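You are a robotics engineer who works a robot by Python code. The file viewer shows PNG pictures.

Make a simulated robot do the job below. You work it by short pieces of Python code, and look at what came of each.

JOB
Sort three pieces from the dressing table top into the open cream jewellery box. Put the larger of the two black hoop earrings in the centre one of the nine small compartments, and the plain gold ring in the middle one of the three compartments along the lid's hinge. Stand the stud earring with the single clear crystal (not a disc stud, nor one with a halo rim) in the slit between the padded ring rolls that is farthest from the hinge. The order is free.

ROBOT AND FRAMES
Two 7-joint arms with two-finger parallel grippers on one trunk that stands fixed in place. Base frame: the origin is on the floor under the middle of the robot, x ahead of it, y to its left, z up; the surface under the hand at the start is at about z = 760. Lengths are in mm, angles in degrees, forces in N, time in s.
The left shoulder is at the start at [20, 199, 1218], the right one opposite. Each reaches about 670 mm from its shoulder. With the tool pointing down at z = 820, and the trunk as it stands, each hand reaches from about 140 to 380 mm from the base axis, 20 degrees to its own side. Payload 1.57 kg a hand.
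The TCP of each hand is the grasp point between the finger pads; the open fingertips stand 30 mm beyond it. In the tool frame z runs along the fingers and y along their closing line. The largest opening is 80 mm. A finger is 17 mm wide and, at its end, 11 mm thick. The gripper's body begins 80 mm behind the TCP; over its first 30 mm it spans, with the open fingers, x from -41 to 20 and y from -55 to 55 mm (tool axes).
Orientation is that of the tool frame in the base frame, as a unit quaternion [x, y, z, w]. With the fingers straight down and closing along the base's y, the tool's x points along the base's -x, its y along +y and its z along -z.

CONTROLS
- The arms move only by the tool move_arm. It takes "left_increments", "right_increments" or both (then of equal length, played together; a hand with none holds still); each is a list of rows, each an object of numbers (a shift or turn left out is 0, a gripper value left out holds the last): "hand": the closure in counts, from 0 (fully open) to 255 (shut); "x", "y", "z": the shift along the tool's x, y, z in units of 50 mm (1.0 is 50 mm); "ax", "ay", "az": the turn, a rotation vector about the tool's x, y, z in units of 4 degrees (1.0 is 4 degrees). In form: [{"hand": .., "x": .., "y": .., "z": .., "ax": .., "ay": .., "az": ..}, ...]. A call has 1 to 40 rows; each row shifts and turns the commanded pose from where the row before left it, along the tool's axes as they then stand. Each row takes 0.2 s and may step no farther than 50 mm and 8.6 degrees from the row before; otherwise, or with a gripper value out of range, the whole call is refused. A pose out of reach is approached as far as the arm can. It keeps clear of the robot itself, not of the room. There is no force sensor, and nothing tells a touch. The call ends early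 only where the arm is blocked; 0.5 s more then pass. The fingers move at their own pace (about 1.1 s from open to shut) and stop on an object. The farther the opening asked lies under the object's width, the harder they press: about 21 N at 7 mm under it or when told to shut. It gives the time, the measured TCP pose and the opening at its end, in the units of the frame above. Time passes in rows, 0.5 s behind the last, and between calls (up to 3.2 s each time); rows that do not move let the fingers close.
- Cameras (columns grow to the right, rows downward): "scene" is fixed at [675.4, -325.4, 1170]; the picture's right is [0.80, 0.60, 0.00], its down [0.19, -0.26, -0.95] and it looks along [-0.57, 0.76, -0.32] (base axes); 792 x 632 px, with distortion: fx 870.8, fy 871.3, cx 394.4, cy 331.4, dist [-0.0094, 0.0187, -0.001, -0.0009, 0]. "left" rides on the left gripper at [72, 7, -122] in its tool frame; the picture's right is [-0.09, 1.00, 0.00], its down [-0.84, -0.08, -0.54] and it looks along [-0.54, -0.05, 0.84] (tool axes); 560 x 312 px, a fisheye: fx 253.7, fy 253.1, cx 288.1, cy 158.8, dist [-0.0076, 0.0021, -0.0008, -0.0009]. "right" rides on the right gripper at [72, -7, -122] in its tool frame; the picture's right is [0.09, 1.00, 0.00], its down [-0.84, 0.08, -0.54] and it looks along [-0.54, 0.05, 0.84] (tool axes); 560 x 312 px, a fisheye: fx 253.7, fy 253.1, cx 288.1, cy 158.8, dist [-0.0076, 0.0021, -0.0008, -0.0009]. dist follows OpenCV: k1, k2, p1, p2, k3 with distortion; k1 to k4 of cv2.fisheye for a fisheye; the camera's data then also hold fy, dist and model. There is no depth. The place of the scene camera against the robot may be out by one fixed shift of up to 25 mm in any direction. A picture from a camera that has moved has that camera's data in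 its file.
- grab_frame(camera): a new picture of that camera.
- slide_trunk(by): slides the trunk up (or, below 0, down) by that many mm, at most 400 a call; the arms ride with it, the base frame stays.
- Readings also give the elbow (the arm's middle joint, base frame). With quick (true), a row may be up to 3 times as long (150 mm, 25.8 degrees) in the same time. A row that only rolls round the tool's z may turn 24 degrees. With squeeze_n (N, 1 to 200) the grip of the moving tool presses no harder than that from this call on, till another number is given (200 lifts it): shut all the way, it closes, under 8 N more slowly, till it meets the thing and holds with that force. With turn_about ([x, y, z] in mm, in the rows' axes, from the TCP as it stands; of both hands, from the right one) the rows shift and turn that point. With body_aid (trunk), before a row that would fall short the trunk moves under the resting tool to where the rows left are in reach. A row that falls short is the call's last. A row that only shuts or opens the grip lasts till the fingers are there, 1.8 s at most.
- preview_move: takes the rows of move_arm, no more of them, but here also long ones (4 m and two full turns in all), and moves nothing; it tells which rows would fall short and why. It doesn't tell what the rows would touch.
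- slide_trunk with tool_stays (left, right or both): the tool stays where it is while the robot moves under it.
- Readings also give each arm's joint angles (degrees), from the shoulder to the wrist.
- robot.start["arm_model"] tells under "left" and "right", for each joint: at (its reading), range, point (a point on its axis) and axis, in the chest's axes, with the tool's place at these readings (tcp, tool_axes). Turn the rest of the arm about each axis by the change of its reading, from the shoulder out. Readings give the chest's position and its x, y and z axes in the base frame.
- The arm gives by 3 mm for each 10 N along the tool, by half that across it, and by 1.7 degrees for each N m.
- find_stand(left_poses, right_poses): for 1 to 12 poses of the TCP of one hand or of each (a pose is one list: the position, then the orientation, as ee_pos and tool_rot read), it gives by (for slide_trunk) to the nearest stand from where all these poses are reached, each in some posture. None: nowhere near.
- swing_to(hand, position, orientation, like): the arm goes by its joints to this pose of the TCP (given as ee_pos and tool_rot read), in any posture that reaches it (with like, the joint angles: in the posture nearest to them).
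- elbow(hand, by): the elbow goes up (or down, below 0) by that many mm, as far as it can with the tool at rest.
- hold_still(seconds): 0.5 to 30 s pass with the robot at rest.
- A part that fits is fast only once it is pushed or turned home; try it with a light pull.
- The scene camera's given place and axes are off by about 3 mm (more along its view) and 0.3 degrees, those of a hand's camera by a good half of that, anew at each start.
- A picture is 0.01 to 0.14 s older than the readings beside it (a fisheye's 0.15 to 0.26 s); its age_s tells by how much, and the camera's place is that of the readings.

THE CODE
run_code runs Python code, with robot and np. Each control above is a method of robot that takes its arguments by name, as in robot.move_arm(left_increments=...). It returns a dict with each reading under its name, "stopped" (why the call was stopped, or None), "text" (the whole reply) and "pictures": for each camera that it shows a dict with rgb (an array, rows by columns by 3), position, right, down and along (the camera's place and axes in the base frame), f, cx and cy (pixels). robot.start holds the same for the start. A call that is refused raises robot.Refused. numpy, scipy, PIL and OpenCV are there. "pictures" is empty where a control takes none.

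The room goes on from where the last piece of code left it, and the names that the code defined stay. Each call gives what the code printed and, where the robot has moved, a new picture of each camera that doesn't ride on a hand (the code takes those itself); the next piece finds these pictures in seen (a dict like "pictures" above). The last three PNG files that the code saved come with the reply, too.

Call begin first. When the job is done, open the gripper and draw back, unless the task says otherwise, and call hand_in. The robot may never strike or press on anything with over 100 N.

Request:
begin()

```text
The code runs in /workdir/runs/start0.
time_s: 0.0
left_ee_pos: [255.6, 327.6, 1046.1]
left_tool_rot: [0.0, 1.0, 0.0, -0.001]
left_finger_gap: 80.0
left_joint angles: [-25.5, 97.8, 30.7, 121.4, 98.6, -90.6, 35.2]
left_elbow: [59.8, 432.3, 1250.6]
right_ee_pos: [292.3, 45.3, 1024.4]
right_tool_rot: [0.0, 1.0, 0.0, 0.0]
right_finger_gap: 79.9
right_joint angles: [76.5, -2.4, -71.2, 88.7, -104.7, 108.5, -93.5]
right_elbow: [253.5, -164.6, 1172.0]
trunk travel left (down, up): [-593.0, 647.0]
chest position: [0.8, -0.1, 1218.3]
chest axes: [[1.0, 0.0, 0.0], [0.0, 1.0, 0.0], [0.0, 0.0, 1.0]]
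at 0 s; pictures: scene
```

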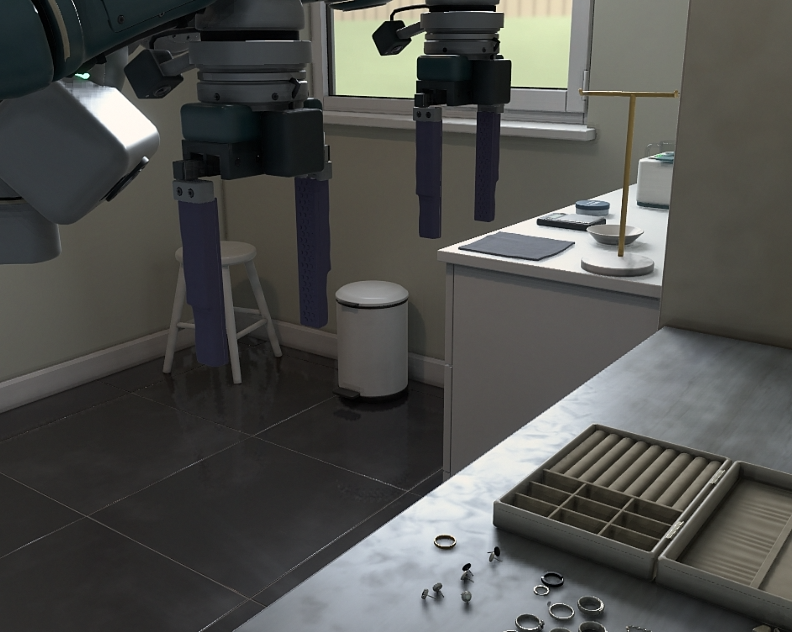

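```python
from PIL import Image
import json
s=robot.start
print({k:v for k,v in s.items() if k not in('pictures','text')})
for c in ['left','right']:
    r=robot.grab_frame(camera=c)
    p=r['pictures'][c]
    print(c,{k:v for k,v in p.items() if k!='rgb'})
    Image.fromarray(p['rgb']).resize((1120,624),Image.LANCZOS).save(c+'.png')
print(r['text'])
p=s['pictures']['scene']
print({k:v for k,v in p.items() if k!='rgb'})
Image.fromarray(p['rgb'][400:632,380:792]).resize((412*3,232*3),Image.LANCZOS).save('sc.png')
```

```text
{'stopped': None, 'time_s': 0.0, 'left_ee_pos': [255.6, 327.6, 1046.1], 'left_tool_rot': [0.0, 1.0, 0.0, -0.001], 'left_finger_gap': 80.0, 'left_joint angles': [-25.5, 97.8, 30.7, 121.4, 98.6, -90.6, 35.2], 'left_elbow': [59.8, 432.3, 1250.6], 'right_ee_pos': [292.3, 45.3, 1024.4], 'right_tool_rot': [0.0, 1.0, 0.0, 0.0], 'right_finger_gap': 79.9, 'right_joint angles': [76.5, -2.4, -71.2, 88.7, -104.7, 108.5, -93.5], 'right_elbow': [253.5, -164.6, 1172.0], 'trunk travel left (down, up)': [-593.0, 647.0], 'chest position': [0.8, -0.1, 1218.3], 'chest axes': [[1.0, 0.0, 0.0], [0.0, 1.0, 0.0], [0.0, 0.0, 1.0]], 'arm_model': {'left': {'at': [-25.49, 97.78, 30.69, 121.41, 98.58, -90.58, 35.2], 'range': [[-66.0, 170.0], [-23.0, 147.0], [-147.0, 147.0], [2.0, 144.0], [-164.0, 164.0], [-115.0, 115.0], [-172.0, 172.0]], 'point': [[20.0, 137.8, 0.0], [20.0, 198.9, 0.0], [24.2, 270.0, 8.8], [60.0, 434.1, 31.5], [132.6, 414.7, 36.1], [255.4, 328.3, 37.6], [255.4, 328.3, -17.4]], 'axis': [[0.0, -1.0, 0.0], [0.9027, 0.0, -0.4303], [-0.0583, -0.9908, -0.1222], [0.0941, 0.1164, -0.9887], [-0.8178, 0.5754, -0.01], [-0.5754, -0.8179, -0.0002], [-0.0001, -0.0002, 1.0]], 'slides': [False, False, False, False, False, False, False], 'tcp': [255.4, 328.3, -172.4], 'tool_axes':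 [[-1.0, -0.0013, -0.0001], [-0.0013, 1.0, 0.0002], [0.0001, 0.0002, -1.0]]}, 'right': {'at': [76.51, -2.35, -71.24, 88.73, -104.66, 108.46, -93.53], 'range': [[-66.0, 170.0], [-23.0, 147.0], [-147.0, 147.0], [2.0, 144.0], [-164.0, 164.0], [-115.0, 115.0], [-172.0, 172.0]], 'point': [[20.0, -137.8, 0.0], [20.0, -198.9, 0.0], [89.7, -196.0, -16.7], [253.4, -164.3, -47.3], [283.0, -96.9, -31.2], [291.8, 45.2, 16.3], [291.8, 45.2, -38.7]], 'axis': [[0.0, -1.0, 0.0], [-0.2333, 0.0, -0.9724], [0.9716, 0.041, -0.2331], [0.2337, -0.3214, 0.9177], [0.0588, 0.9467, 0.3166], [-0.9981, 0.0619, 0.0001], [-0.0001, -0.0001, -1.0]], 'slides': [False, False, False, False, False, False, False], 'tcp': [291.8, 45.2, -193.7], 'tool_axes': [[-1.0, 0.0003, 0.0001], [0.0003, 1.0, -0.0001], [-0.0001, -0.0001, -1.0]]}}}
left {'position': array([ 183.9,  334.8, 1168.1]), 'right': array([9.310e-02, 9.957e-01, 8.000e-04]), 'down': array([ 0.8361, -0.0786,  0.543 ]), 'along': array([ 0.5407, -0.0499, -0.8397]), 'f': 253.7, 'cx': 288.1, 'cy': 158.8, 'fy': 253.1, 'dist': array([-0.0076,  0.0021, -0.0008, -0.0009]), 'model': 'fisheye', 'age_s': 0.242}
right {'position': array([ 219. ,   38.5, 1147.3]), 'right': array([-0.0918,  0.9958, -0.0012]), 'down': array([0.8363, 0.0777, 0.5427]), 'along': array([ 0.5405,  0.0488, -0.84  ]), 'f': 253.7, 'cx': 288.1, 'cy': 158.8, 'fy': 253.1, 'dist': array([-0.0076,  0.0021, -0.0008, -0.0009]), 'model': 'fisheye', 'age_s': 0.244}
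taken
{'position': array([ 675.4, -325.4, 1170. ]), 'right': array([0.8023, 0.597 , 0.    ]), 'down': array([ 0.19  , -0.2554, -0.948 ]), 'along': array([-0.5659,  0.7605, -0.3183]), 'f': 870.8, 'cx': 394.4, 'cy': 331.4, 'fy': 871.3, 'dist': array([-0.0094,  0.0187, -0.001 , -0.0009,  0.    ]), 'model': 'radial', 'age_s': 0.07}
at 0 s; pictures: left.png, right.png, sc.png
```

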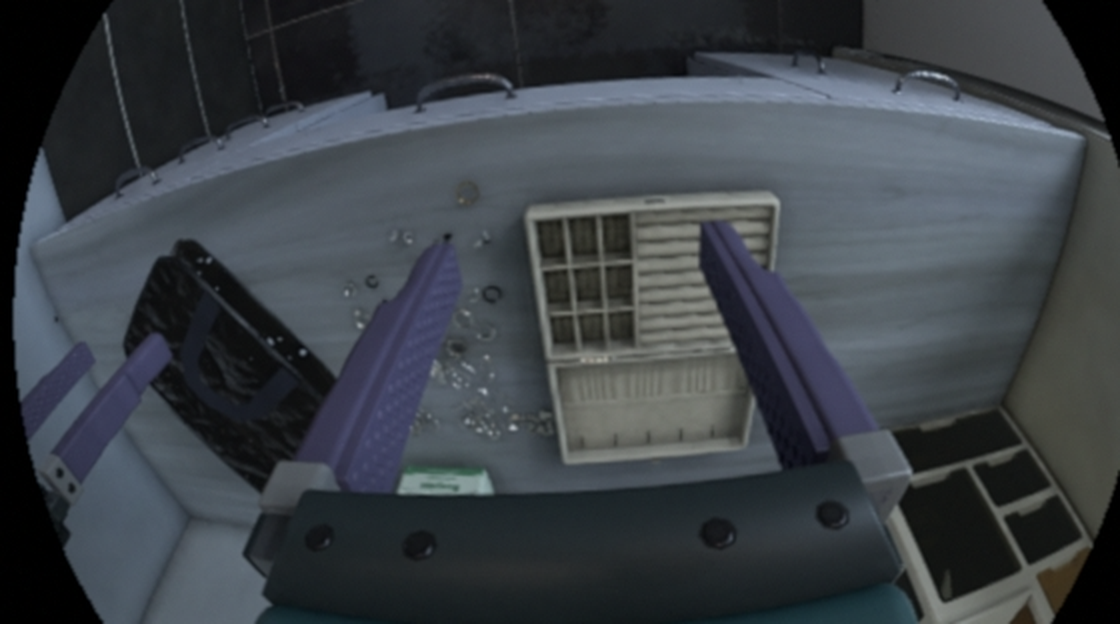

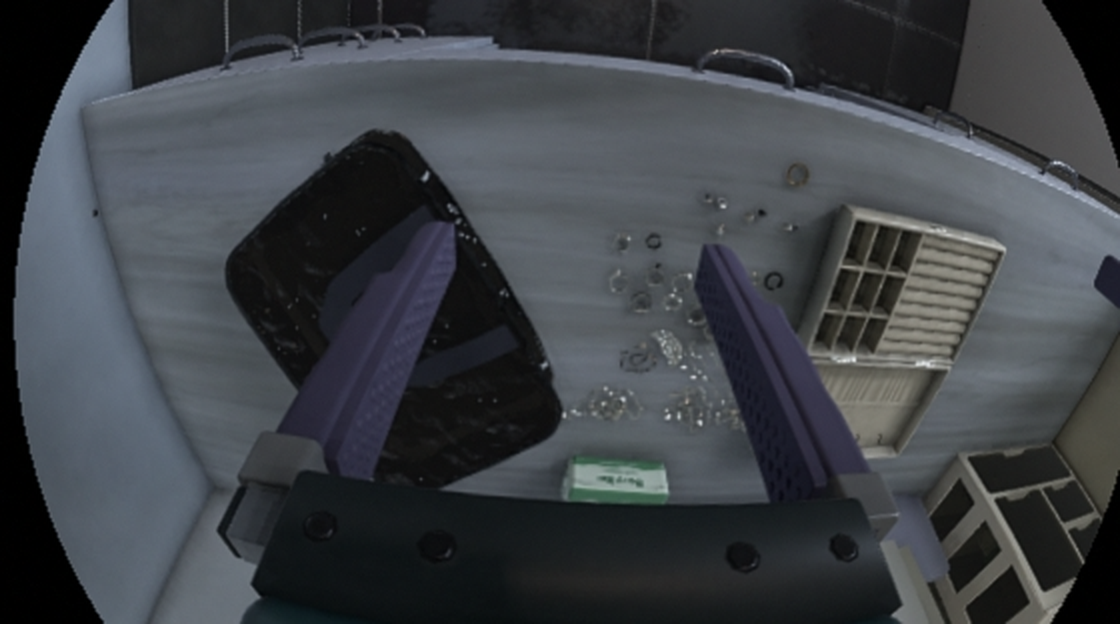

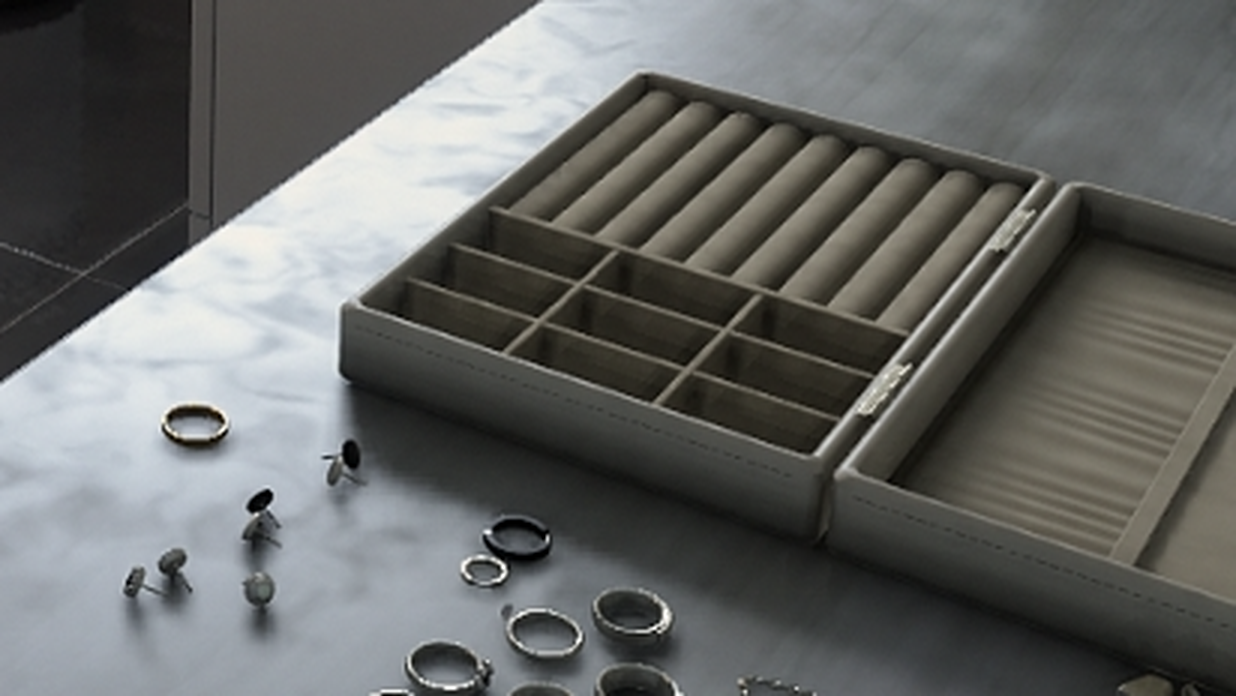

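```python
import cv2, pickle
from scipy.spatial.transform import Rotation as Rot
from PIL import ImageDraw
def Kd(p):
    return np.array([[p['f'],0,p['cx']],[0,p['fy'],p['cy']],[0,0,1.]]), np.array(p['dist'],float)
def Rc(p):
    M=np.array([p['right'],p['down'],p['along']],float).T
    U,_,V=np.linalg.svd(M); return U@V
def ray(p,uv):
    K,d=Kd(p); pt=np.array(uv,float).reshape(-1,1,2)
    if p['model']=='fisheye': n=cv2.fisheye.undistortPoints(pt,K,d.reshape(4,1))
    else: n=cv2.undistortPoints(pt,K,d)
    n=n.reshape(-1,2); v=np.c_[n,np.ones(len(n))]@Rc(p).T
    v/=np.linalg.norm(v,axis=1)[:,None]
    return v if np.ndim(uv)>1 else v[0]
def proj(p,P):
    P=np.array(P,float); one=P.ndim==1
    c=(P.reshape(-1,3)-np.array(p['position']))@Rc(p)
    d=np.array(p['dist'],float)
    if p['model']=='fisheye':
        r=np.hypot(c[:,0],c[:,1]); th=np.arctan2(r,c[:,2])
        td=th*(1+d[0]*th**2+d[1]*th**4+d[2]*th**6+d[3]*th**8)
        s=td/np.maximum(r,1e-9)
        uv=np.c_[p['cx']+p['f']*c[:,0]*s,p['cy']+p['fy']*c[:,1]*s]
    else:
        x=c[:,0]/c[:,2];y=c[:,1]/c[:,2];r2=x*x+y*y
        k=1+d[0]*r2+d[1]*r2**2+d[4]*r2**3
        xd=x*k+2*d[2]*x*y+d[3]*(r2+2*x*x); yd=y*k+d[2]*(r2+2*y*y)+2*d[3]*x*y
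        uv=np.c_[p['cx']+p['f']*xd,p['cy']+p['fy']*yd]
    return uv[0] if one else uv
def onz(p,uv,z):
    v=ray(p,uv); o=np.array(p['position'])
    if v.ndim==1: return o+v*(z-o[2])/v[2]
    return o+v*((z-o[2])/v[:,2])[:,None]
def tri(obs):
    A=np.zeros((3,3));b=np.zeros(3)
    for p,uv in obs:
        v=ray(p,uv);M=np.eye(3)-np.outer(v,v);A+=M;b+=M@np.array(p['position'])
    X=np.linalg.solve(A,b)
    return X,[np.round(proj(p,X)-np.array(uv),1) for p,uv in obs]
np.set_printoptions(precision=2,suppress=True,linewidth=150)
L0=robot.grab_frame(camera='left')['pictures']['left'];R0=robot.grab_frame(camera='right')['pictures']['right'];S0=robot.start['pictures']['scene']
print(tri([(L0,(233.2,96.3)),(R0,(398.2,86.7))]))
print(tri([(L0,(233.2,96.3)),(R0,(398.2,86.7)),(S0,(444.7,541))]))
print('black',tri([(L0,(245.7,146.7)),(R0,(386.7,140))]))
print(tri([(L0,(245.7,146.7)),(R0,(386.7,140)),(S0,(552,578.7))]))
print('corner',tri([(L0,(263.5,103.5)),(R0,(423,102.5))]))
print('corner',tri([(L0,(263.5,103.5)),(R0,(423,102.5)),(S0,(494,501))]))
print('corner2',tri([(L0,(388.5,96.5)),(R0,(502,122)),(S0,(593,424))]))
print(robot.move_arm.__doc__)
```

```text
(array([309.25, 229.68, 762.17]), [array([-0.1, -0.7]), array([-0. ,  0.7])])
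(array([312.42, 231.01, 755.36]), [array([ 1.7, -0.3]), array([-1.3,  1.4]), array([-3.5, -1.4])])
black (array([409.42, 234.84, 763.89]), [array([-0. , -0.3]), array([-0. ,  0.3])])
(array([414.54, 235.99, 755.97]), [array([ 1.6, -0.1]), array([-1.6,  0.7]), array([-2.8, -1.7])])
corner (array([325.71, 280.67, 770.94]), [array([-0.1, -0.5]), array([-0. ,  0.5])])
corner (array([327.76, 282.81, 772.39]), [array([1.3, 0.8]), array([1. , 2.1]), array([-6.4,  2.6])])
corner2 (array([328.45, 498.14, 772.6 ]), [array([1.9, 0.3]), array([-1.4,  0.8]), array([-3.2, -0.5])])
None
at 0 s; pictures: none, as the robot has not moved
```

```python
ST=dict(robot.start)
def upd(r):
    for k,v in r.items():
        if k not in('pictures','text'): ST[k]=v
    return r
def pose(h): return np.array(ST[h+'_ee_pos'],float),Rot.from_quat(ST[h+'_tool_rot'])
RD=Rot.from_quat([0,1,0,0])
def ori(yaw=0,pitch=0,roll=0):
    # yaw about base z; pitch>0: fingers lean toward the base +x (before yaw), camera goes under
    return Rot.from_euler('z',yaw,degrees=True)*Rot.from_euler('y',-pitch,degrees=True)*Rot.from_euler('x',roll,degrees=True)*RD
def rows_between(p0,R0_,p1,R1,step=25,astep=6,hand=None):
    d=np.linalg.norm(p1-p0); rv=(R0_.inv()*R1).as_rotvec(); a=np.degrees(np.linalg.norm(rv))
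    n=max(1,int(np.ceil(d/step)),int(np.ceil(a/astep)))
    rows=[];R=R0_
    for i in range(n):
        s=R.inv().apply((p1-p0)/n)/50; t=np.degrees(rv/n)/4
        row=dict(x=float(s[0]),y=float(s[1]),z=float(s[2]),ax=float(t[0]),ay=float(t[1]),az=float(t[2]))
        if hand is not None: row['hand']=hand
        rows.append(row); R=R*Rot.from_rotvec(rv/n)
    return rows
def show(h):
    p,R=pose(h); print(h,'pos',p,'z',R.apply([0,0,1]).round(3),'y',R.apply([0,1,0]).round(3),'gap',ST[h+'_finger_gap'],'q',ST[h+'_joint angles'],'elb',ST[h+'_elbow'],'chest',ST['chest position'][2],'t',ST['time_s'],'stop',ST.get('stopped'))
def prev(h,p1,R1):
    p0,R0_=pose(h)
    return robot.preview_move(**{h+'_increments':rows_between(p0,R0_,np.array(p1,float),R1,45,8)})['text']
def P7(p,R): return [float(x) for x in p]+[float(x) for x in R.as_quat()]
poses=[P7([312,231,785],ori()),P7([414,236,785],ori()),P7([452,335,790],ori(90)),P7([452,335,850],ori(90)),P7([345,440,800],ori())]
print(robot.find_stand(left_poses=poses)['text'])
for q in poses: print(robot.find_stand(left_poses=[q])['text'])
print(prev('left',[312,231,900],ori()))
print(prev('left',[400,231,850],ori()))
```

```text
by: None
by: 0.0
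by: -200.0
by: None
by: None
by: -200.0
left hand would fall short: row 3, 4, 5 (row 3: the arm would meet the robot's body; short by 24.0 mm and 0.0 degrees; another posture of the arm reaches the last pose; with body_aid the robot looks for a place from which the rows are in reach)
left hand would fall short: row 3, 4, 5, 6 (row 3: the arm would meet the robot's body; short by 45.0 mm and 0.0 degrees; another posture of the arm reaches the last pose; with body_aid the robot looks for a place from which the rows are in reach)
at 0 s; pictures: scene
```

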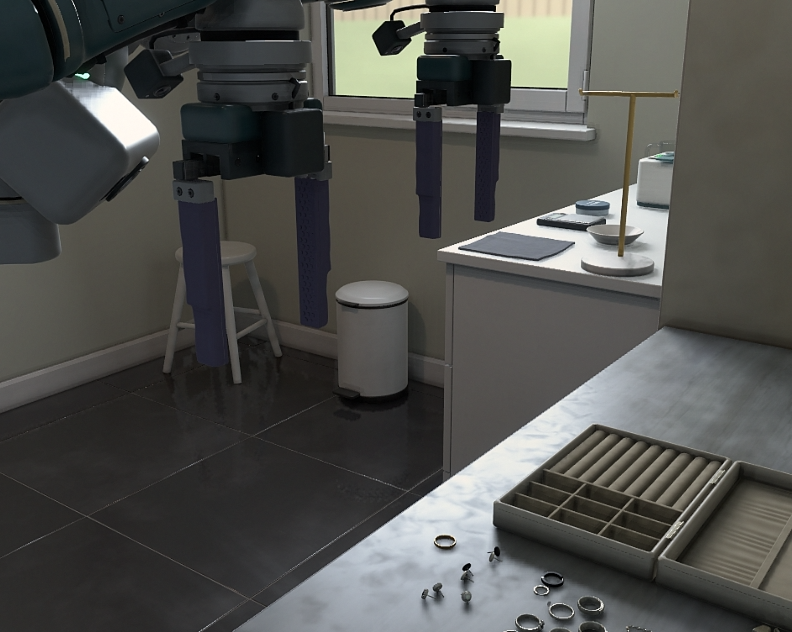

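```python
def go(h,p1,R1=None,step=25,astep=6,hand=None,verbose=True,**kw):
    p0,R0_=pose(h)
    if R1 is None: R1=R0_
    rows=rows_between(p0,R0_,np.array(p1,float),R1,step,astep,hand)
    r=None
    for i in range(0,len(rows),40):
        r=upd(robot.move_arm(**{h+'_increments':rows[i:i+40]},**kw))
        if r['stopped'] or 'short' in r['text']: print('!!',r['text']); break
    if verbose: show(h)
    return r
AM=robot.start['arm_model']
def fk(h,q,chest=None,full=False):
    m=AM[h]; R=np.eye(3);t=np.zeros(3);pts=[]
    for i in range(7):
        a=np.array(m['axis'][i]);a=a/np.linalg.norm(a);c=np.array(m['point'][i])
        pts.append(R@c+t)
        Ri=Rot.from_rotvec(a*np.radians(q[i]-m['at'][i])).as_matrix()
        t=R@(c-Ri@c)+t; R=R@Ri
    ch=np.array(ST['chest position']) if chest is None else np.array([0.8,-0.1,chest])
    p=R@np.array(m['tcp'])+t+ch; T=R@np.array(m['tool_axes']).T
    if full: return p,Rot.from_matrix(T),np.array(pts)+ch
    return p,Rot.from_matrix(T)
from scipy.optimize import least_squares
def ik(h,p,R,chest,q0=None,n=1,seed=0):
    rg=np.array(AM[h]['range']);rs=np.random.RandomState(seed);out=[]
    for k in range(n):
        qi=np.array(q0 if (q0 is not None and k==0) else rs.uniform(rg[:,0],rg[:,1]),float)
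        qi=np.clip(qi,rg[:,0]+1,rg[:,1]-1)
        def f(q):
            pp,RR=fk(h,q,chest)
            return np.r_[pp-p,(RR*R.inv()).as_rotvec()*300,(q-qi)*0.003]
        s=least_squares(f,qi,bounds=(rg[:,0],rg[:,1]),max_nfev=60)
        out.append((np.linalg.norm(s.fun[:6]),s.x))
    return out
print(fk('left',ST['left_joint angles'])[0],fk('right',ST['right_joint angles'])[0])
print(prev('right',[290,-150,1060],ori()))
print(prev('right',[290,-150,1100],ori()))
```

```text
[ 256.14  328.22 1045.94] [ 292.6    45.27 1024.73]
every row is in reach
right hand would fall short: row 4, 5 (row 4: the arm would meet the robot's body; short by 10.0 mm and 0.0 degrees; the last pose is in reach with the trunk moved by 50.0 mm; with body_aid the robot looks for a place from which the rows are in reach)
at 0 s; pictures: scene
```

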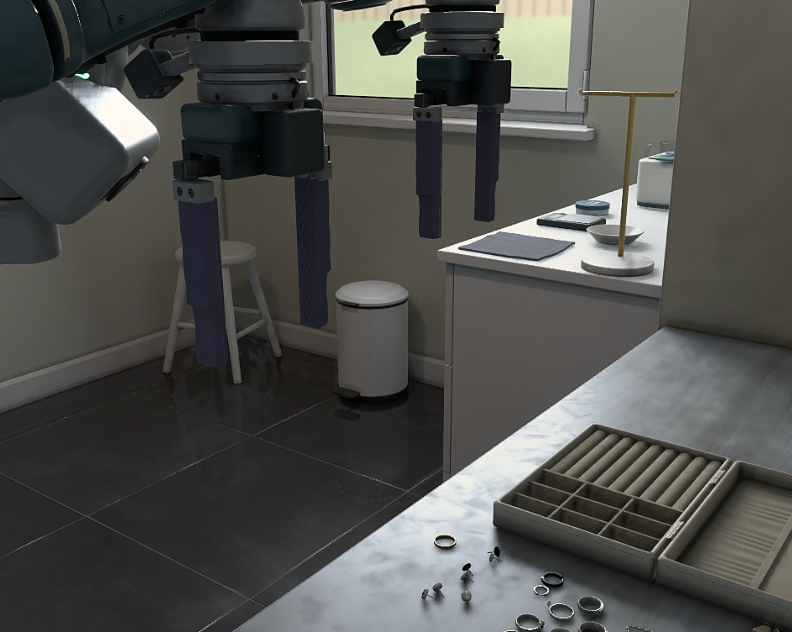

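```python
def grab(c,name=None,scale=2,crop=None):
    p=robot.grab_frame(camera=c)['pictures'][c]
    p=dict(p)
    if c!='scene': p['tcp']=pose(c)
    if name: save(p,name,scale,crop)
    return p
def save(p,name,scale=2,crop=None,gain=1.0,marks=None):
    im=p['rgb']; x0=y0=0
    if crop: x0,y0,x1,y1=[int(round(v)) for v in crop]; x0=max(x0,0);y0=max(y0,0); im=im[y0:y1,x0:x1]
    im=np.clip(im.astype(float)*gain,0,255).astype(np.uint8)
    I=Image.fromarray(im).resize((im.shape[1]*scale,im.shape[0]*scale),Image.BICUBIC)
    if marks is not None:
        d=ImageDraw.Draw(I)
        for u,v in marks:
            a=(u-x0+.5)*scale-.5;b=(v-y0+.5)*scale-.5
            d.ellipse([a-2,b-2,a+2,b+2],fill=(255,0,0))
    I.save(name+'.png')
print(prev('right',[260,-170,1060],ori()))
go('right',[260,-170,1060],ori(),step=35)
R1=grab('right','right')
print(onz(R0,[[250,29],[350,35],[150,31]],757))
```

```text
right hand would fall short: row 5 (row 5: the arm would meet the robot's body; short by 32.0 mm and 0.0 degrees; the last pose is in reach with the trunk moved by 50.0 mm; with body_aid the robot looks for a place from which the rows are in reach)
!! time_s: 1.8
left_ee_pos: [255.7, 327.7, 1046.1]
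left_tool_rot: [0.0, 1.0, 0.0, -0.001]
left_finger_gap: 80.0
left_joint angles: [-25.4, 97.8, 30.7, 121.4, 98.7, -90.6, 35.2]
left_elbow: [63.3, 433.7, 1248.3]
right_ee_pos: [264.1, -129.0, 1054.8]
right_tool_rot: [0.0, 1.0, 0.001, 0.0]
right_finger_gap: 79.9
right_joint angles: [89.2, 42.5, -77.0, 125.3, -83.3, 100.4, -96.7]
right_elbow: [213.9, -344.0, 1220.6]
right hand out of reach, approached as far as the arm can: row 6 (row 6: the arm would meet the robot's body; short by 10.0 mm and 0.0 degrees)
right joints allow a turn about the tool's z of: [10.0, -70.0]
trunk travel left (down, up): [-593.0, 647.0]
chest position: [0.8, -0.1, 1217.9]
chest axes: [[1.0, 0.0, 0.0], [0.0, 1.0, 0.0001], [0.0, -0.0001, 1.0]]
right pos [ 264.1 -129.  1054.8] z [ 0.  0. -1.] y [0. 1. 0.] gap 79.9 q [89.2, 42.5, -77.0, 125.3, -83.3, 100.4, -96.7] elb [213.9, -344.0, 1220.6] chest 1217.9 t 1.8 stop None
[[ 246.05  -16.36  757.  ]
 [ 239.24  133.81  757.  ]
 [ 244.7  -184.39  757.  ]]
at 2 s; pictures: scene, right.png
```

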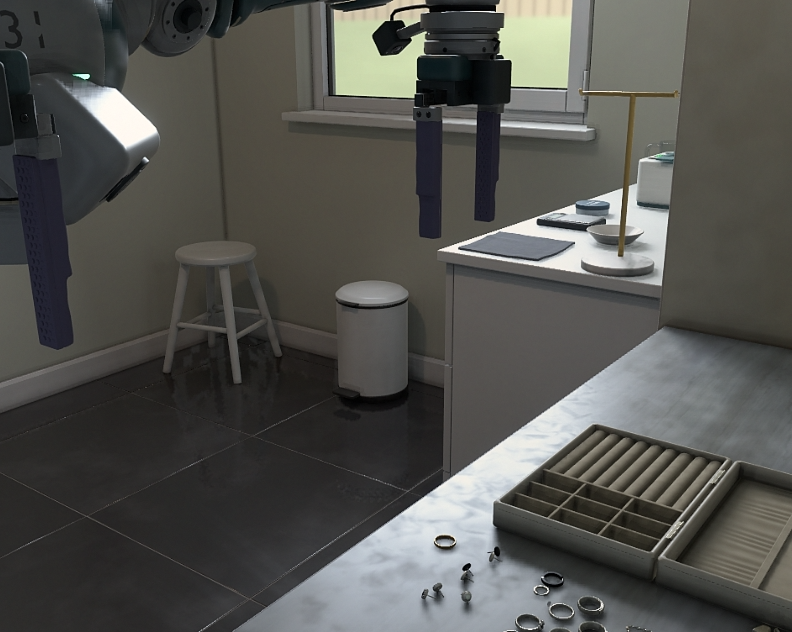

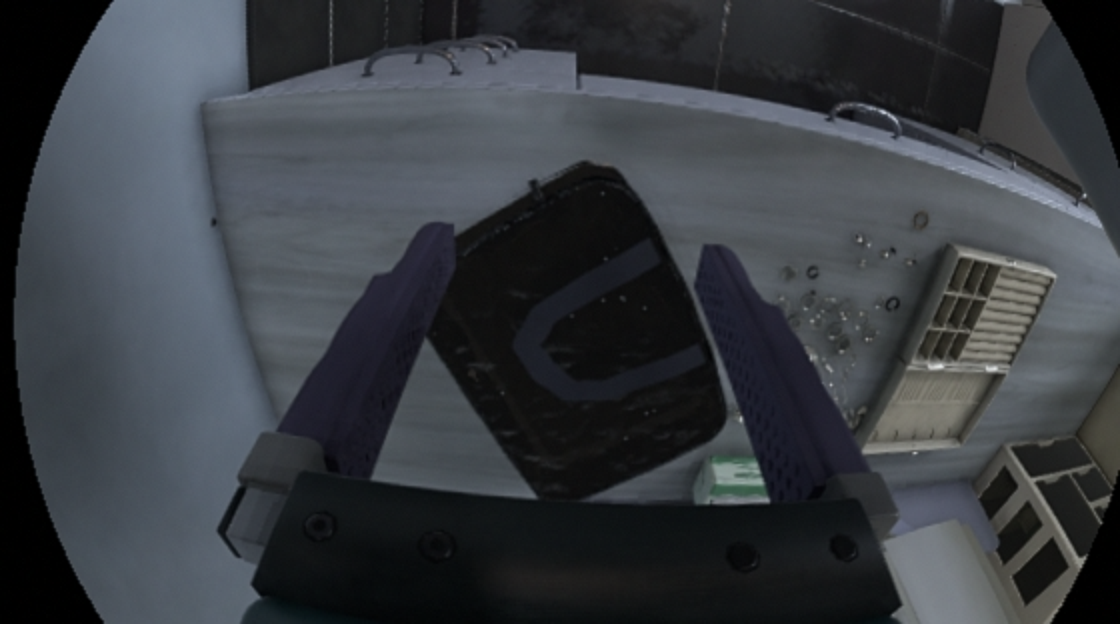

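```python
r=upd(robot.slide_trunk(by=-150)); print(r['text'])
L1=grab('left','left')
print(prev('left',[320,200,850],ori()))
```

```text
time_s: 4.1
left_ee_pos: [256.2, 327.8, 895.9]
left_tool_rot: [0.0, 1.0, 0.0, -0.001]
left_finger_gap: 80.0
left_joint angles: [-26.5, 97.5, 31.7, 121.5, 98.3, -90.7, 35.2]
left_elbow: [60.4, 432.8, 1101.0]
right_ee_pos: [264.4, -128.4, 904.7]
right_tool_rot: [0.0, 1.0, 0.0, 0.0]
right_finger_gap: 79.9
right_joint angles: [88.4, 42.3, -76.5, 125.1, -83.7, 100.8, -96.7]
right_elbow: [213.7, -340.5, 1069.5]
trunk travel left (down, up): [-443.0, 797.0]
chest position: [0.4, -1.0, 1069.9]
chest axes: [[1.0, 0.0, 0.0], [0.0, 1.0, 0.0], [0.0, 0.0, 1.0]]
left hand would fall short: row 2, 3, 4 (row 2: the arm would meet the robot's body; short by 9.0 mm and 0.0 degrees; another posture of the arm reaches the last pose; with body_aid the robot looks for a place from which the rows are in reach)
at 4 s; pictures: scene, left.png
```

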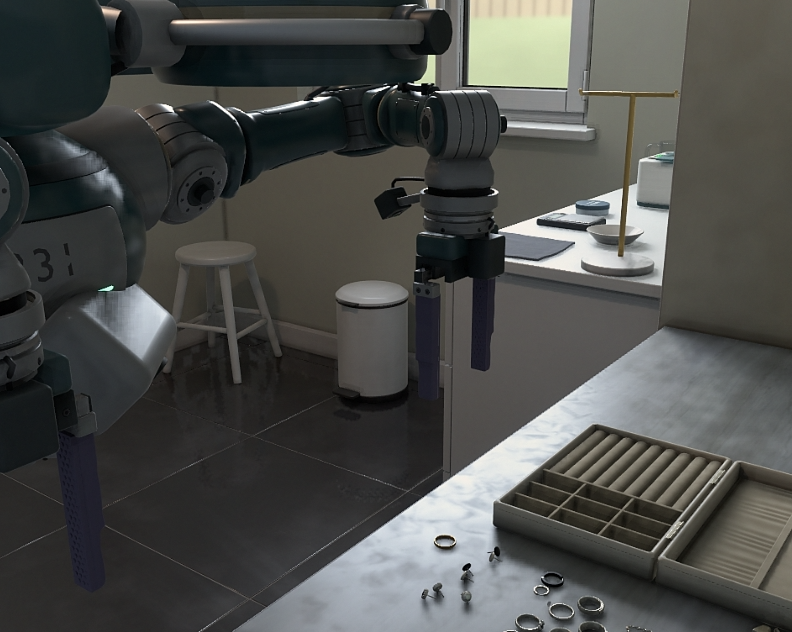

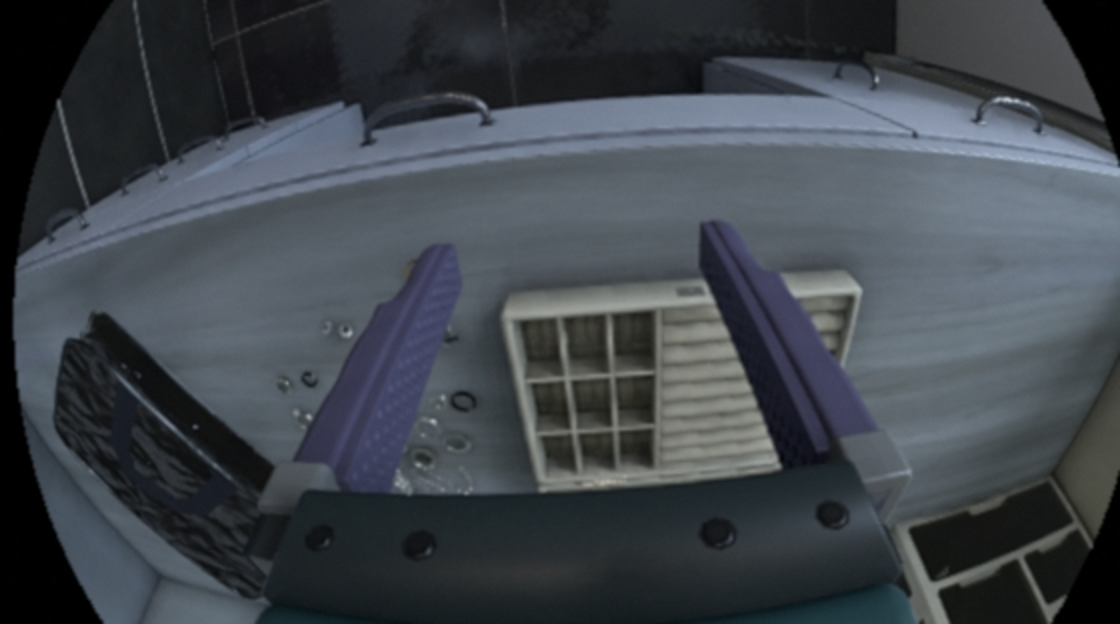

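```python
def prevpath(h,pts):
    p0,R0_=pose(h);rows=[]
    for p1,R1_ in pts:
        rows+=rows_between(p0,R0_,np.array(p1,float),R1_,45,8);p0=np.array(p1,float);R0_=R1_
    return len(rows),robot.preview_move(**{h+'_increments':rows})['text']
print(prevpath('left',[([340,328,880],ori()),([340,200,850],ori())]))
print(prevpath('left',[([256,328,840],ori()),([340,328,840],ori()),([340,200,840],ori())]))
print(prevpath('left',[([380,328,840],ori()),([380,200,840],ori())]))
print(prevpath('left',[([340,328,840],ori(0,20)),([380,200,840],ori(0,20))]))
for e,q in ik('left',np.array([340,200,840.]),ori(),1070,ST['left_joint angles'],n=14):
    if e<1: print(q.round(0),fk('left',q,1070,True)[2][3])
```

```text
(5, "left hand would fall short: row 2, 3, 4, 5 (row 2: the arm would meet the robot's body; short by 11.0 mm and 0.0 degrees; another posture of the arm reaches the last pose; with body_aid the robot looks for a place from which the rows are in reach)")
(7, "left hand would fall short: row 4, 5, 6, 7 (row 4: the arm would meet the robot's body; short by 19.0 mm and 0.0 degrees; another posture of the arm reaches the last pose; with body_aid the robot looks for a place from which the rows are in reach)")
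(7, "left hand would fall short: row 3, 4, 5, 6, 7 (row 3: the arm would meet the robot's body; short by 22.0 mm and 0.0 degrees; another posture of the arm reaches the last pose; with body_aid the robot looks for a place from which the rows are in reach)")
(6, "left hand would fall short: row 5, 6 (row 5: the arm would meet the robot's body; short by 29.0 mm and 0.0 degrees; another posture of the arm reaches the last pose; with body_aid the robot looks for a place from which the rows are in reach)")
[-62. 138.  47. 106. 105. -63.  53.] [ 198.45  343.16 1144.26]
[  66.   47.  -62.  106. -104.  103. -127.] [ 189.75  357.92 1006.39]
[ 91.  50. -96. 106.  89. -85.  55.] [ 193.7   366.18 1069.97]
[  97.   50. -103.  106.  -88.   81. -125.] [ 194.58  364.68 1083.93]
[  81.   50.  -83.  106.  -95.   92. -125.] [ 192.2   366.01 1046.15]
[ -53.  147.   32.  106.  -64.   52. -133.] [ 200.62  317.32 1177.37]
[  53.   40.  -43.  106. -114.  115. -131.] [187.31 338.19 966.31]
[  53.   40.  -43.  106.   66. -115.   49.] [187.31 338.22 966.34]
at 4 s; pictures: scene
```

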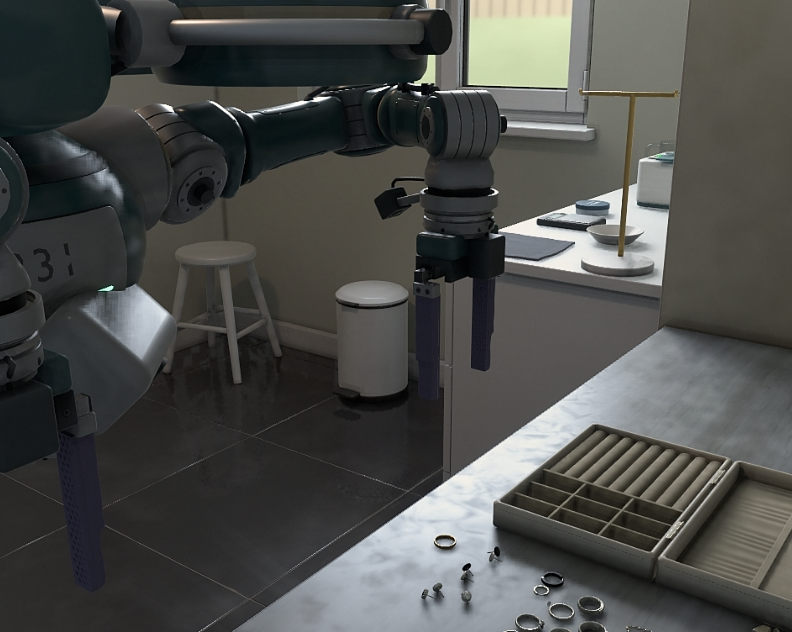

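```python
sol=ik('left',np.array([310,260,900.]),ori(),1070,[91,55,-96,110,89,-85,55])[0]; print(sol)
r=upd(robot.swing_to(hand='left',position=[310,260,900],orientation=[0,1,0,0],like=[float(x) for x in sol[1]])); print(r['text'])
L2=grab('left','left')
```

```text
(np.float64(5.1436052258317364e-05), array([ 98.97,  65.31, -91.32, 112.87,  96.12, -94.83,  47.77]))
time_s: 6.0
left_ee_pos: [250.4, 333.9, 886.8]
left_tool_rot: [-0.064, 0.997, -0.039, 0.002]
left_finger_gap: 80.0
left_joint angles: [-20.8, 90.2, 26.2, 120.1, 96.5, -91.9, 37.8]
left_elbow: [47.6, 437.4, 1076.2]
right_ee_pos: [266.2, -129.1, 903.8]
right_tool_rot: [0.0, 1.0, 0.0, 0.0]
right_finger_gap: 79.9
right_joint angles: [87.7, 42.4, -77.0, 125.4, -84.7, 100.4, -96.7]
right_elbow: [212.7, -337.6, 1071.9]
trunk travel left (down, up): [-449.0, 791.0]
chest position: [-0.5, -0.4, 1073.8]
chest axes: [[1.0, 0.0, 0.0], [0.0, 1.0, 0.0], [0.0, 0.0, 1.0]]
stopped (right hand): the arm was blocked (arm near the robot's body); the commanded pose is now the measured one
at 6 s; pictures: scene, left.png
```

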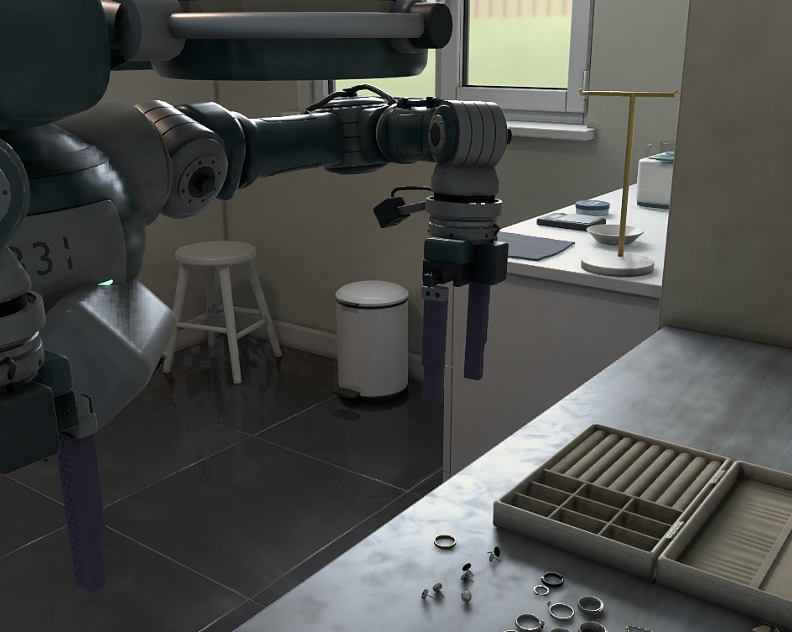

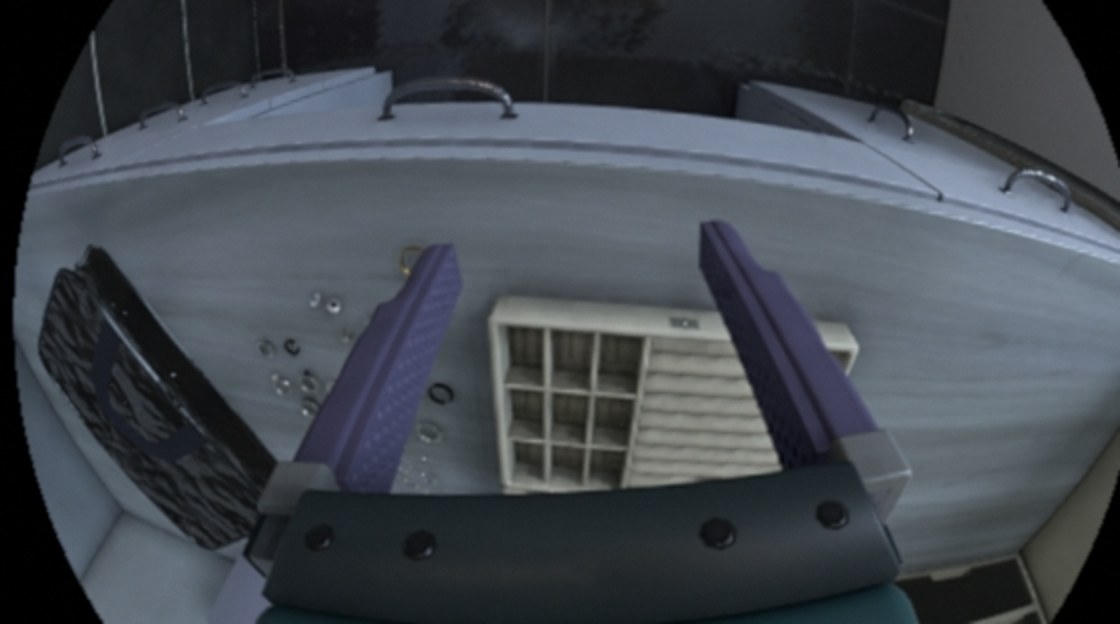

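```python
print(prevpath('right',[([300,-130,890],ori(0,10)),([420,-150,900],ori(0,40))]))
print(prevpath('right',[([310,-130,880],ori())]))
# bag height
print(tri([(R0,(320/2,310/2)),(R1,(522/2,345/2))]), tri([(R0,(515/2,335/2)),(R1,(703/2,355/2))]))
```

```text
(6, 'every row is in reach')
(2, 'every row is in reach')
(array([ 447.06, -157.53,  821.01]), [array([-0.5,  2.9]), array([ 0.4, -2.8])]) (array([462.16,   9.51, 803.96]), [array([-0. ,  0.2]), array([ 0. , -0.2])])
at 6 s; pictures: scene
```

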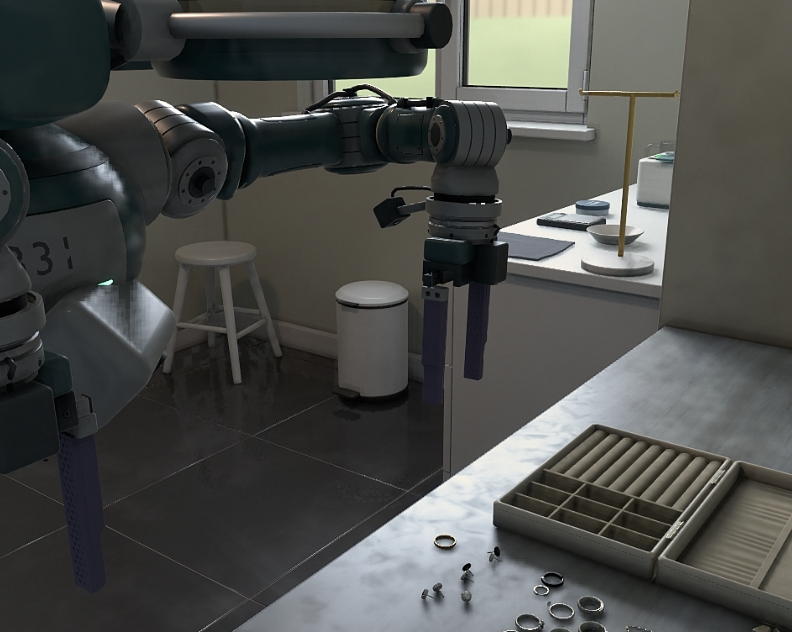

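```python
n,t=prevpath('right',[([310,-135,895],ori(0,10)),([450,-170,940],ori(0,58))]);print(t)
if 'every' in t:
    go('right',[310,-135,895],ori(0,10)); go('right',[450,-170,940],ori(0,58),step=30,astep=7)
    r=upd(robot.swing_to(hand='left',position=[310,260,890],orientation=[0,1,0,0],like=[float(x) for x in sol[1]])); print(r['text'])
    L2=grab('left','left')
```

```text
every row is in reach
right pos [ 307.3 -135.4  895. ] z [ 0.17 -0.   -0.98] y [ 0.  1. -0.] gap 79.9 q [86.5, 43.8, -78.6, 124.3, -96.8, 97.1, -100.8] elb [211.1, -348.3, 1066.1] chest 1073.7 t 6.9 stop None
right pos [ 451.6 -169.5  941.7] z [ 0.85 -0.   -0.53] y [ 0.  1. -0.] gap 79.9 q [80.3, 52.4, -84.3, 125.9, -152.5, 76.8, -100.8] elb [183.6, -371.5, 1045.4] chest 1073.7 t 8.7 stop None
time_s: 13.0
left_ee_pos: [310.3, 260.7, 890.6]
left_tool_rot: [0.0, 1.0, -0.001, -0.001]
left_finger_gap: 80.0
left_joint angles: [85.8, 65.5, -82.2, 113.4, 90.1, -94.4, 47.8]
left_elbow: [141.4, 404.4, 1083.0]
right_ee_pos: [451.7, -169.3, 941.2]
right_tool_rot: [0.0, 0.874, -0.001, 0.485]
right_finger_gap: 79.9
right_joint angles: [77.0, 52.2, -84.5, 125.3, -155.8, 75.9, -100.1]
right_elbow: [183.3, -370.5, 1054.5]
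trunk travel left (down, up): [-449.0, 791.0]
chest position: [-0.9, 0.7, 1088.4]
chest axes: [[1.0, 0.0, 0.0001], [0.0, 1.0, 0.0], [-0.0001, 0.0, 1.0]]
at 13 s; pictures: scene, left.png
```

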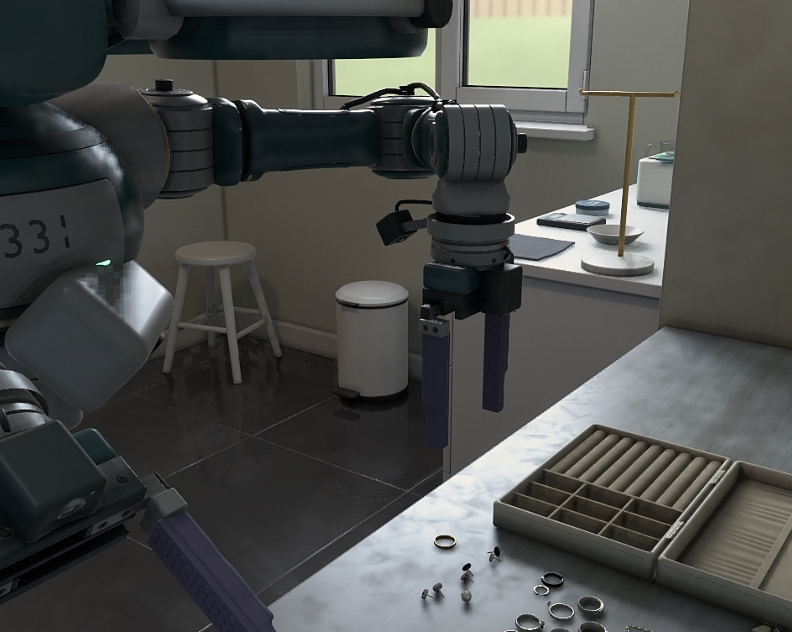

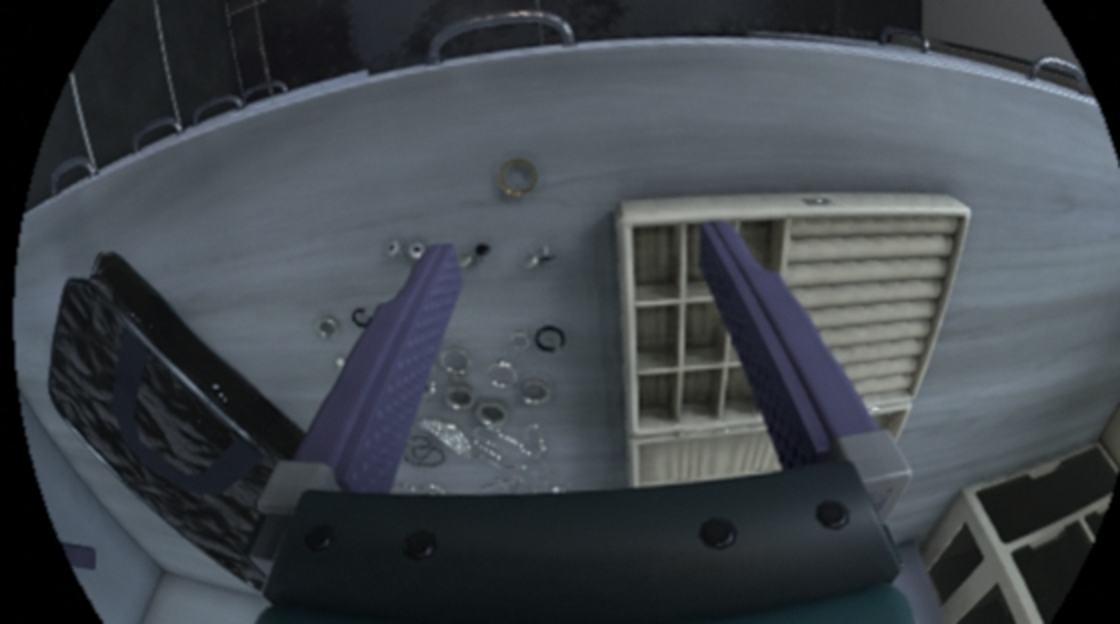

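```python
print(prev('left',[370,185,825],ori()))
go('left',[370,185,825],ori())
robot.hold_still(seconds=0.5)
L3=grab('left','left')
save(L3,'lc',5,(170,20,390,250),1.3)
```

```text
every row is in reach
left pos [371.7 184.1 824.1] z [-0. -0. -1.] y [-0.  1. -0.] gap 80.0 q [80.3, 41.9, -86.3, 93.1, 82.8, -87.7, 51.1] elb [211.2, 340.3, 1046.8] chest 1079.3 t 14.4 stop None
at 15 s; pictures: scene, left.png, lc.png
```

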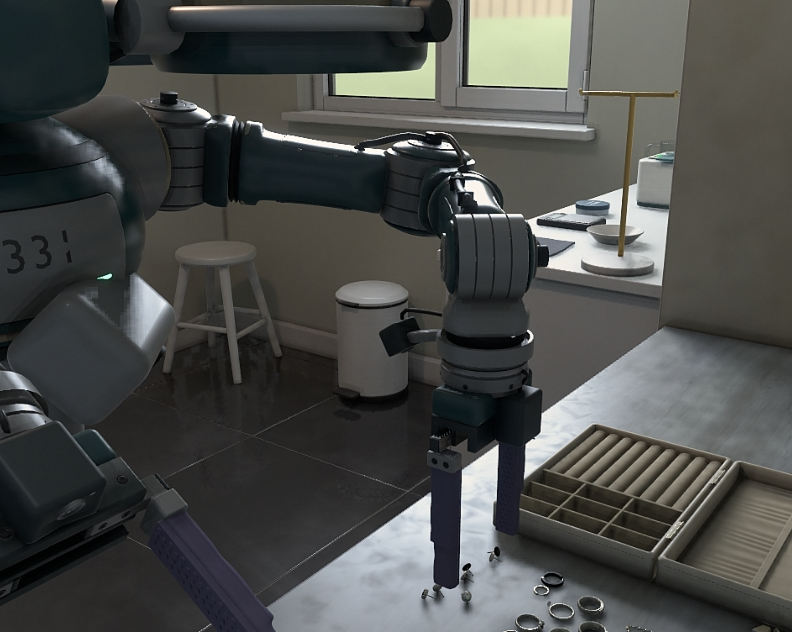

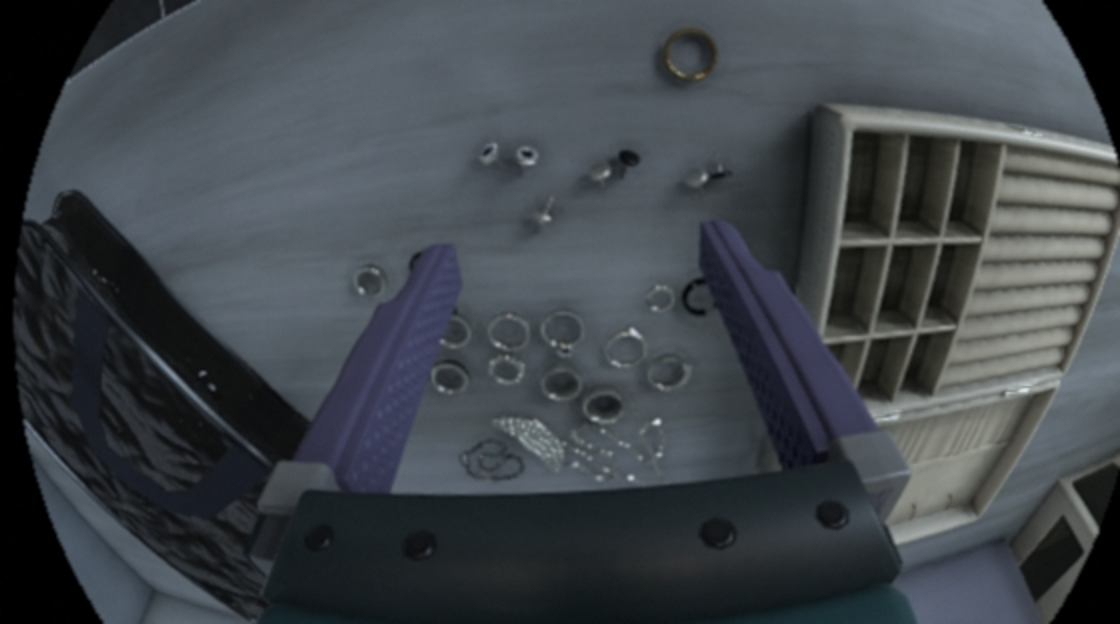

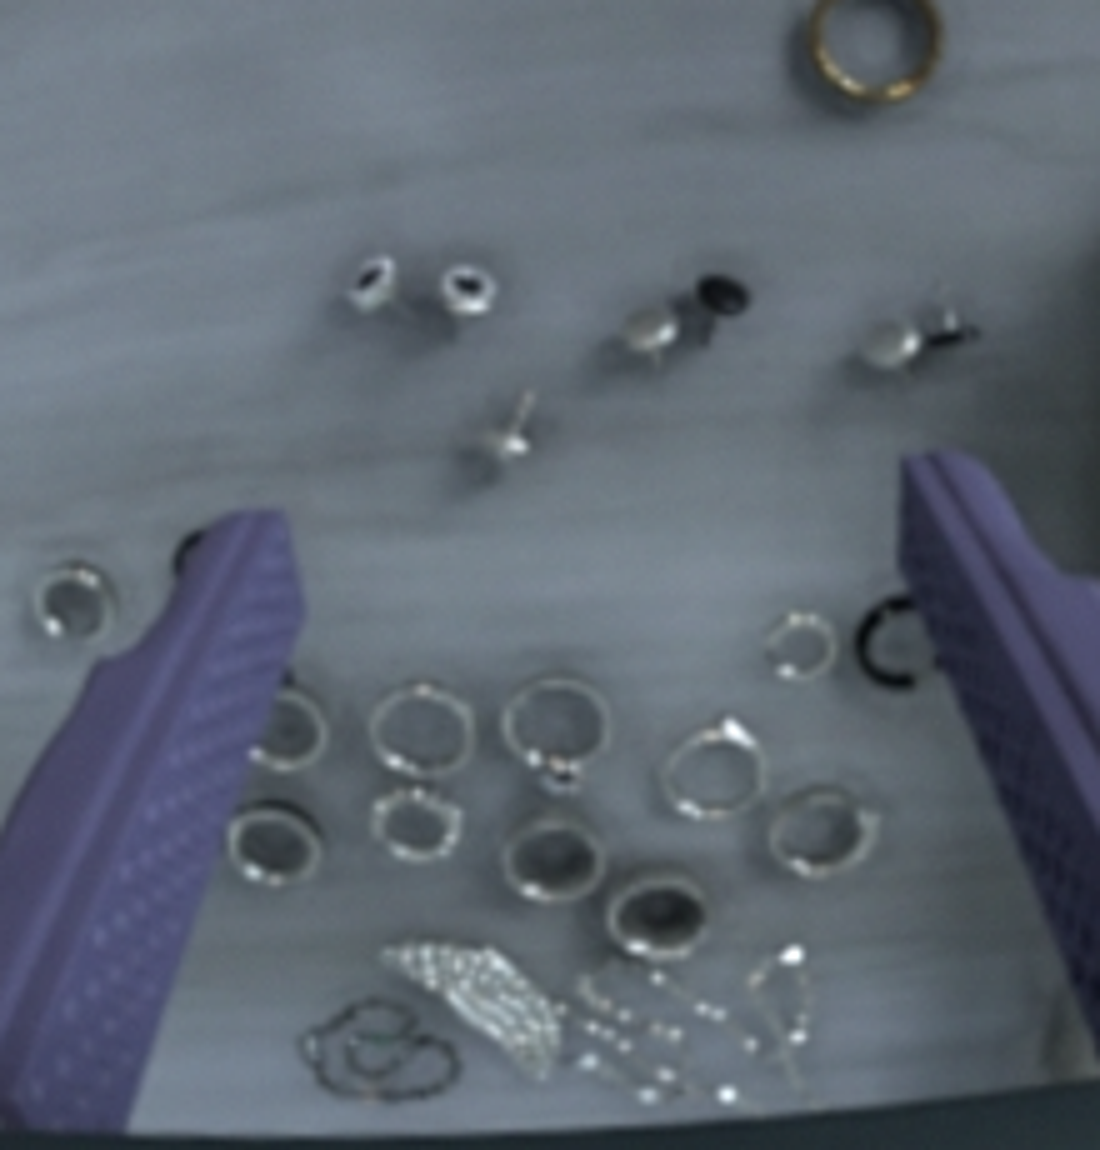

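```python
def look(h,p,R,name=None):
    go(h,p,R); upd(robot.hold_still(seconds=0.5))
    return grab(h,name)
def crop_at(p,P,name,half=40,scale=10,gain=1.3,marks=None):
    u,v=proj(p,P); u=int(round(u));v=int(round(v))
    x0,y0=max(u-half,0),max(v-half,0)
    save(p,name,scale,(x0,y0,u+half,v+half),gain,marks); print(name,'origin',x0,y0,'scale',scale)
L4=look('left',[390,140,812],ori(),'left')
save(L4,'lc',5,(190,20,420,250),1.3)
print(tri([(L3,(271.5,108)),(L4,proj(L4,onz(L3,(271.5,108),760)))]))
```

```text
left pos [388.4 140.6 811.3] z [ 0.    0.01 -1.  ] y [-0.    1.    0.01] gap 80.0 q [79.9, 31.4, -86.4, 84.8, 81.1, -87.7, 53.4] elb [236.0, 302.8, 1036.3] chest 1073.0 t 15.7 stop None
(array([370.65, 170.8 , 760.  ]), [array([0., 0.]), array([0., 0.])])
at 16 s; pictures: scene, left.png, lc.png
```

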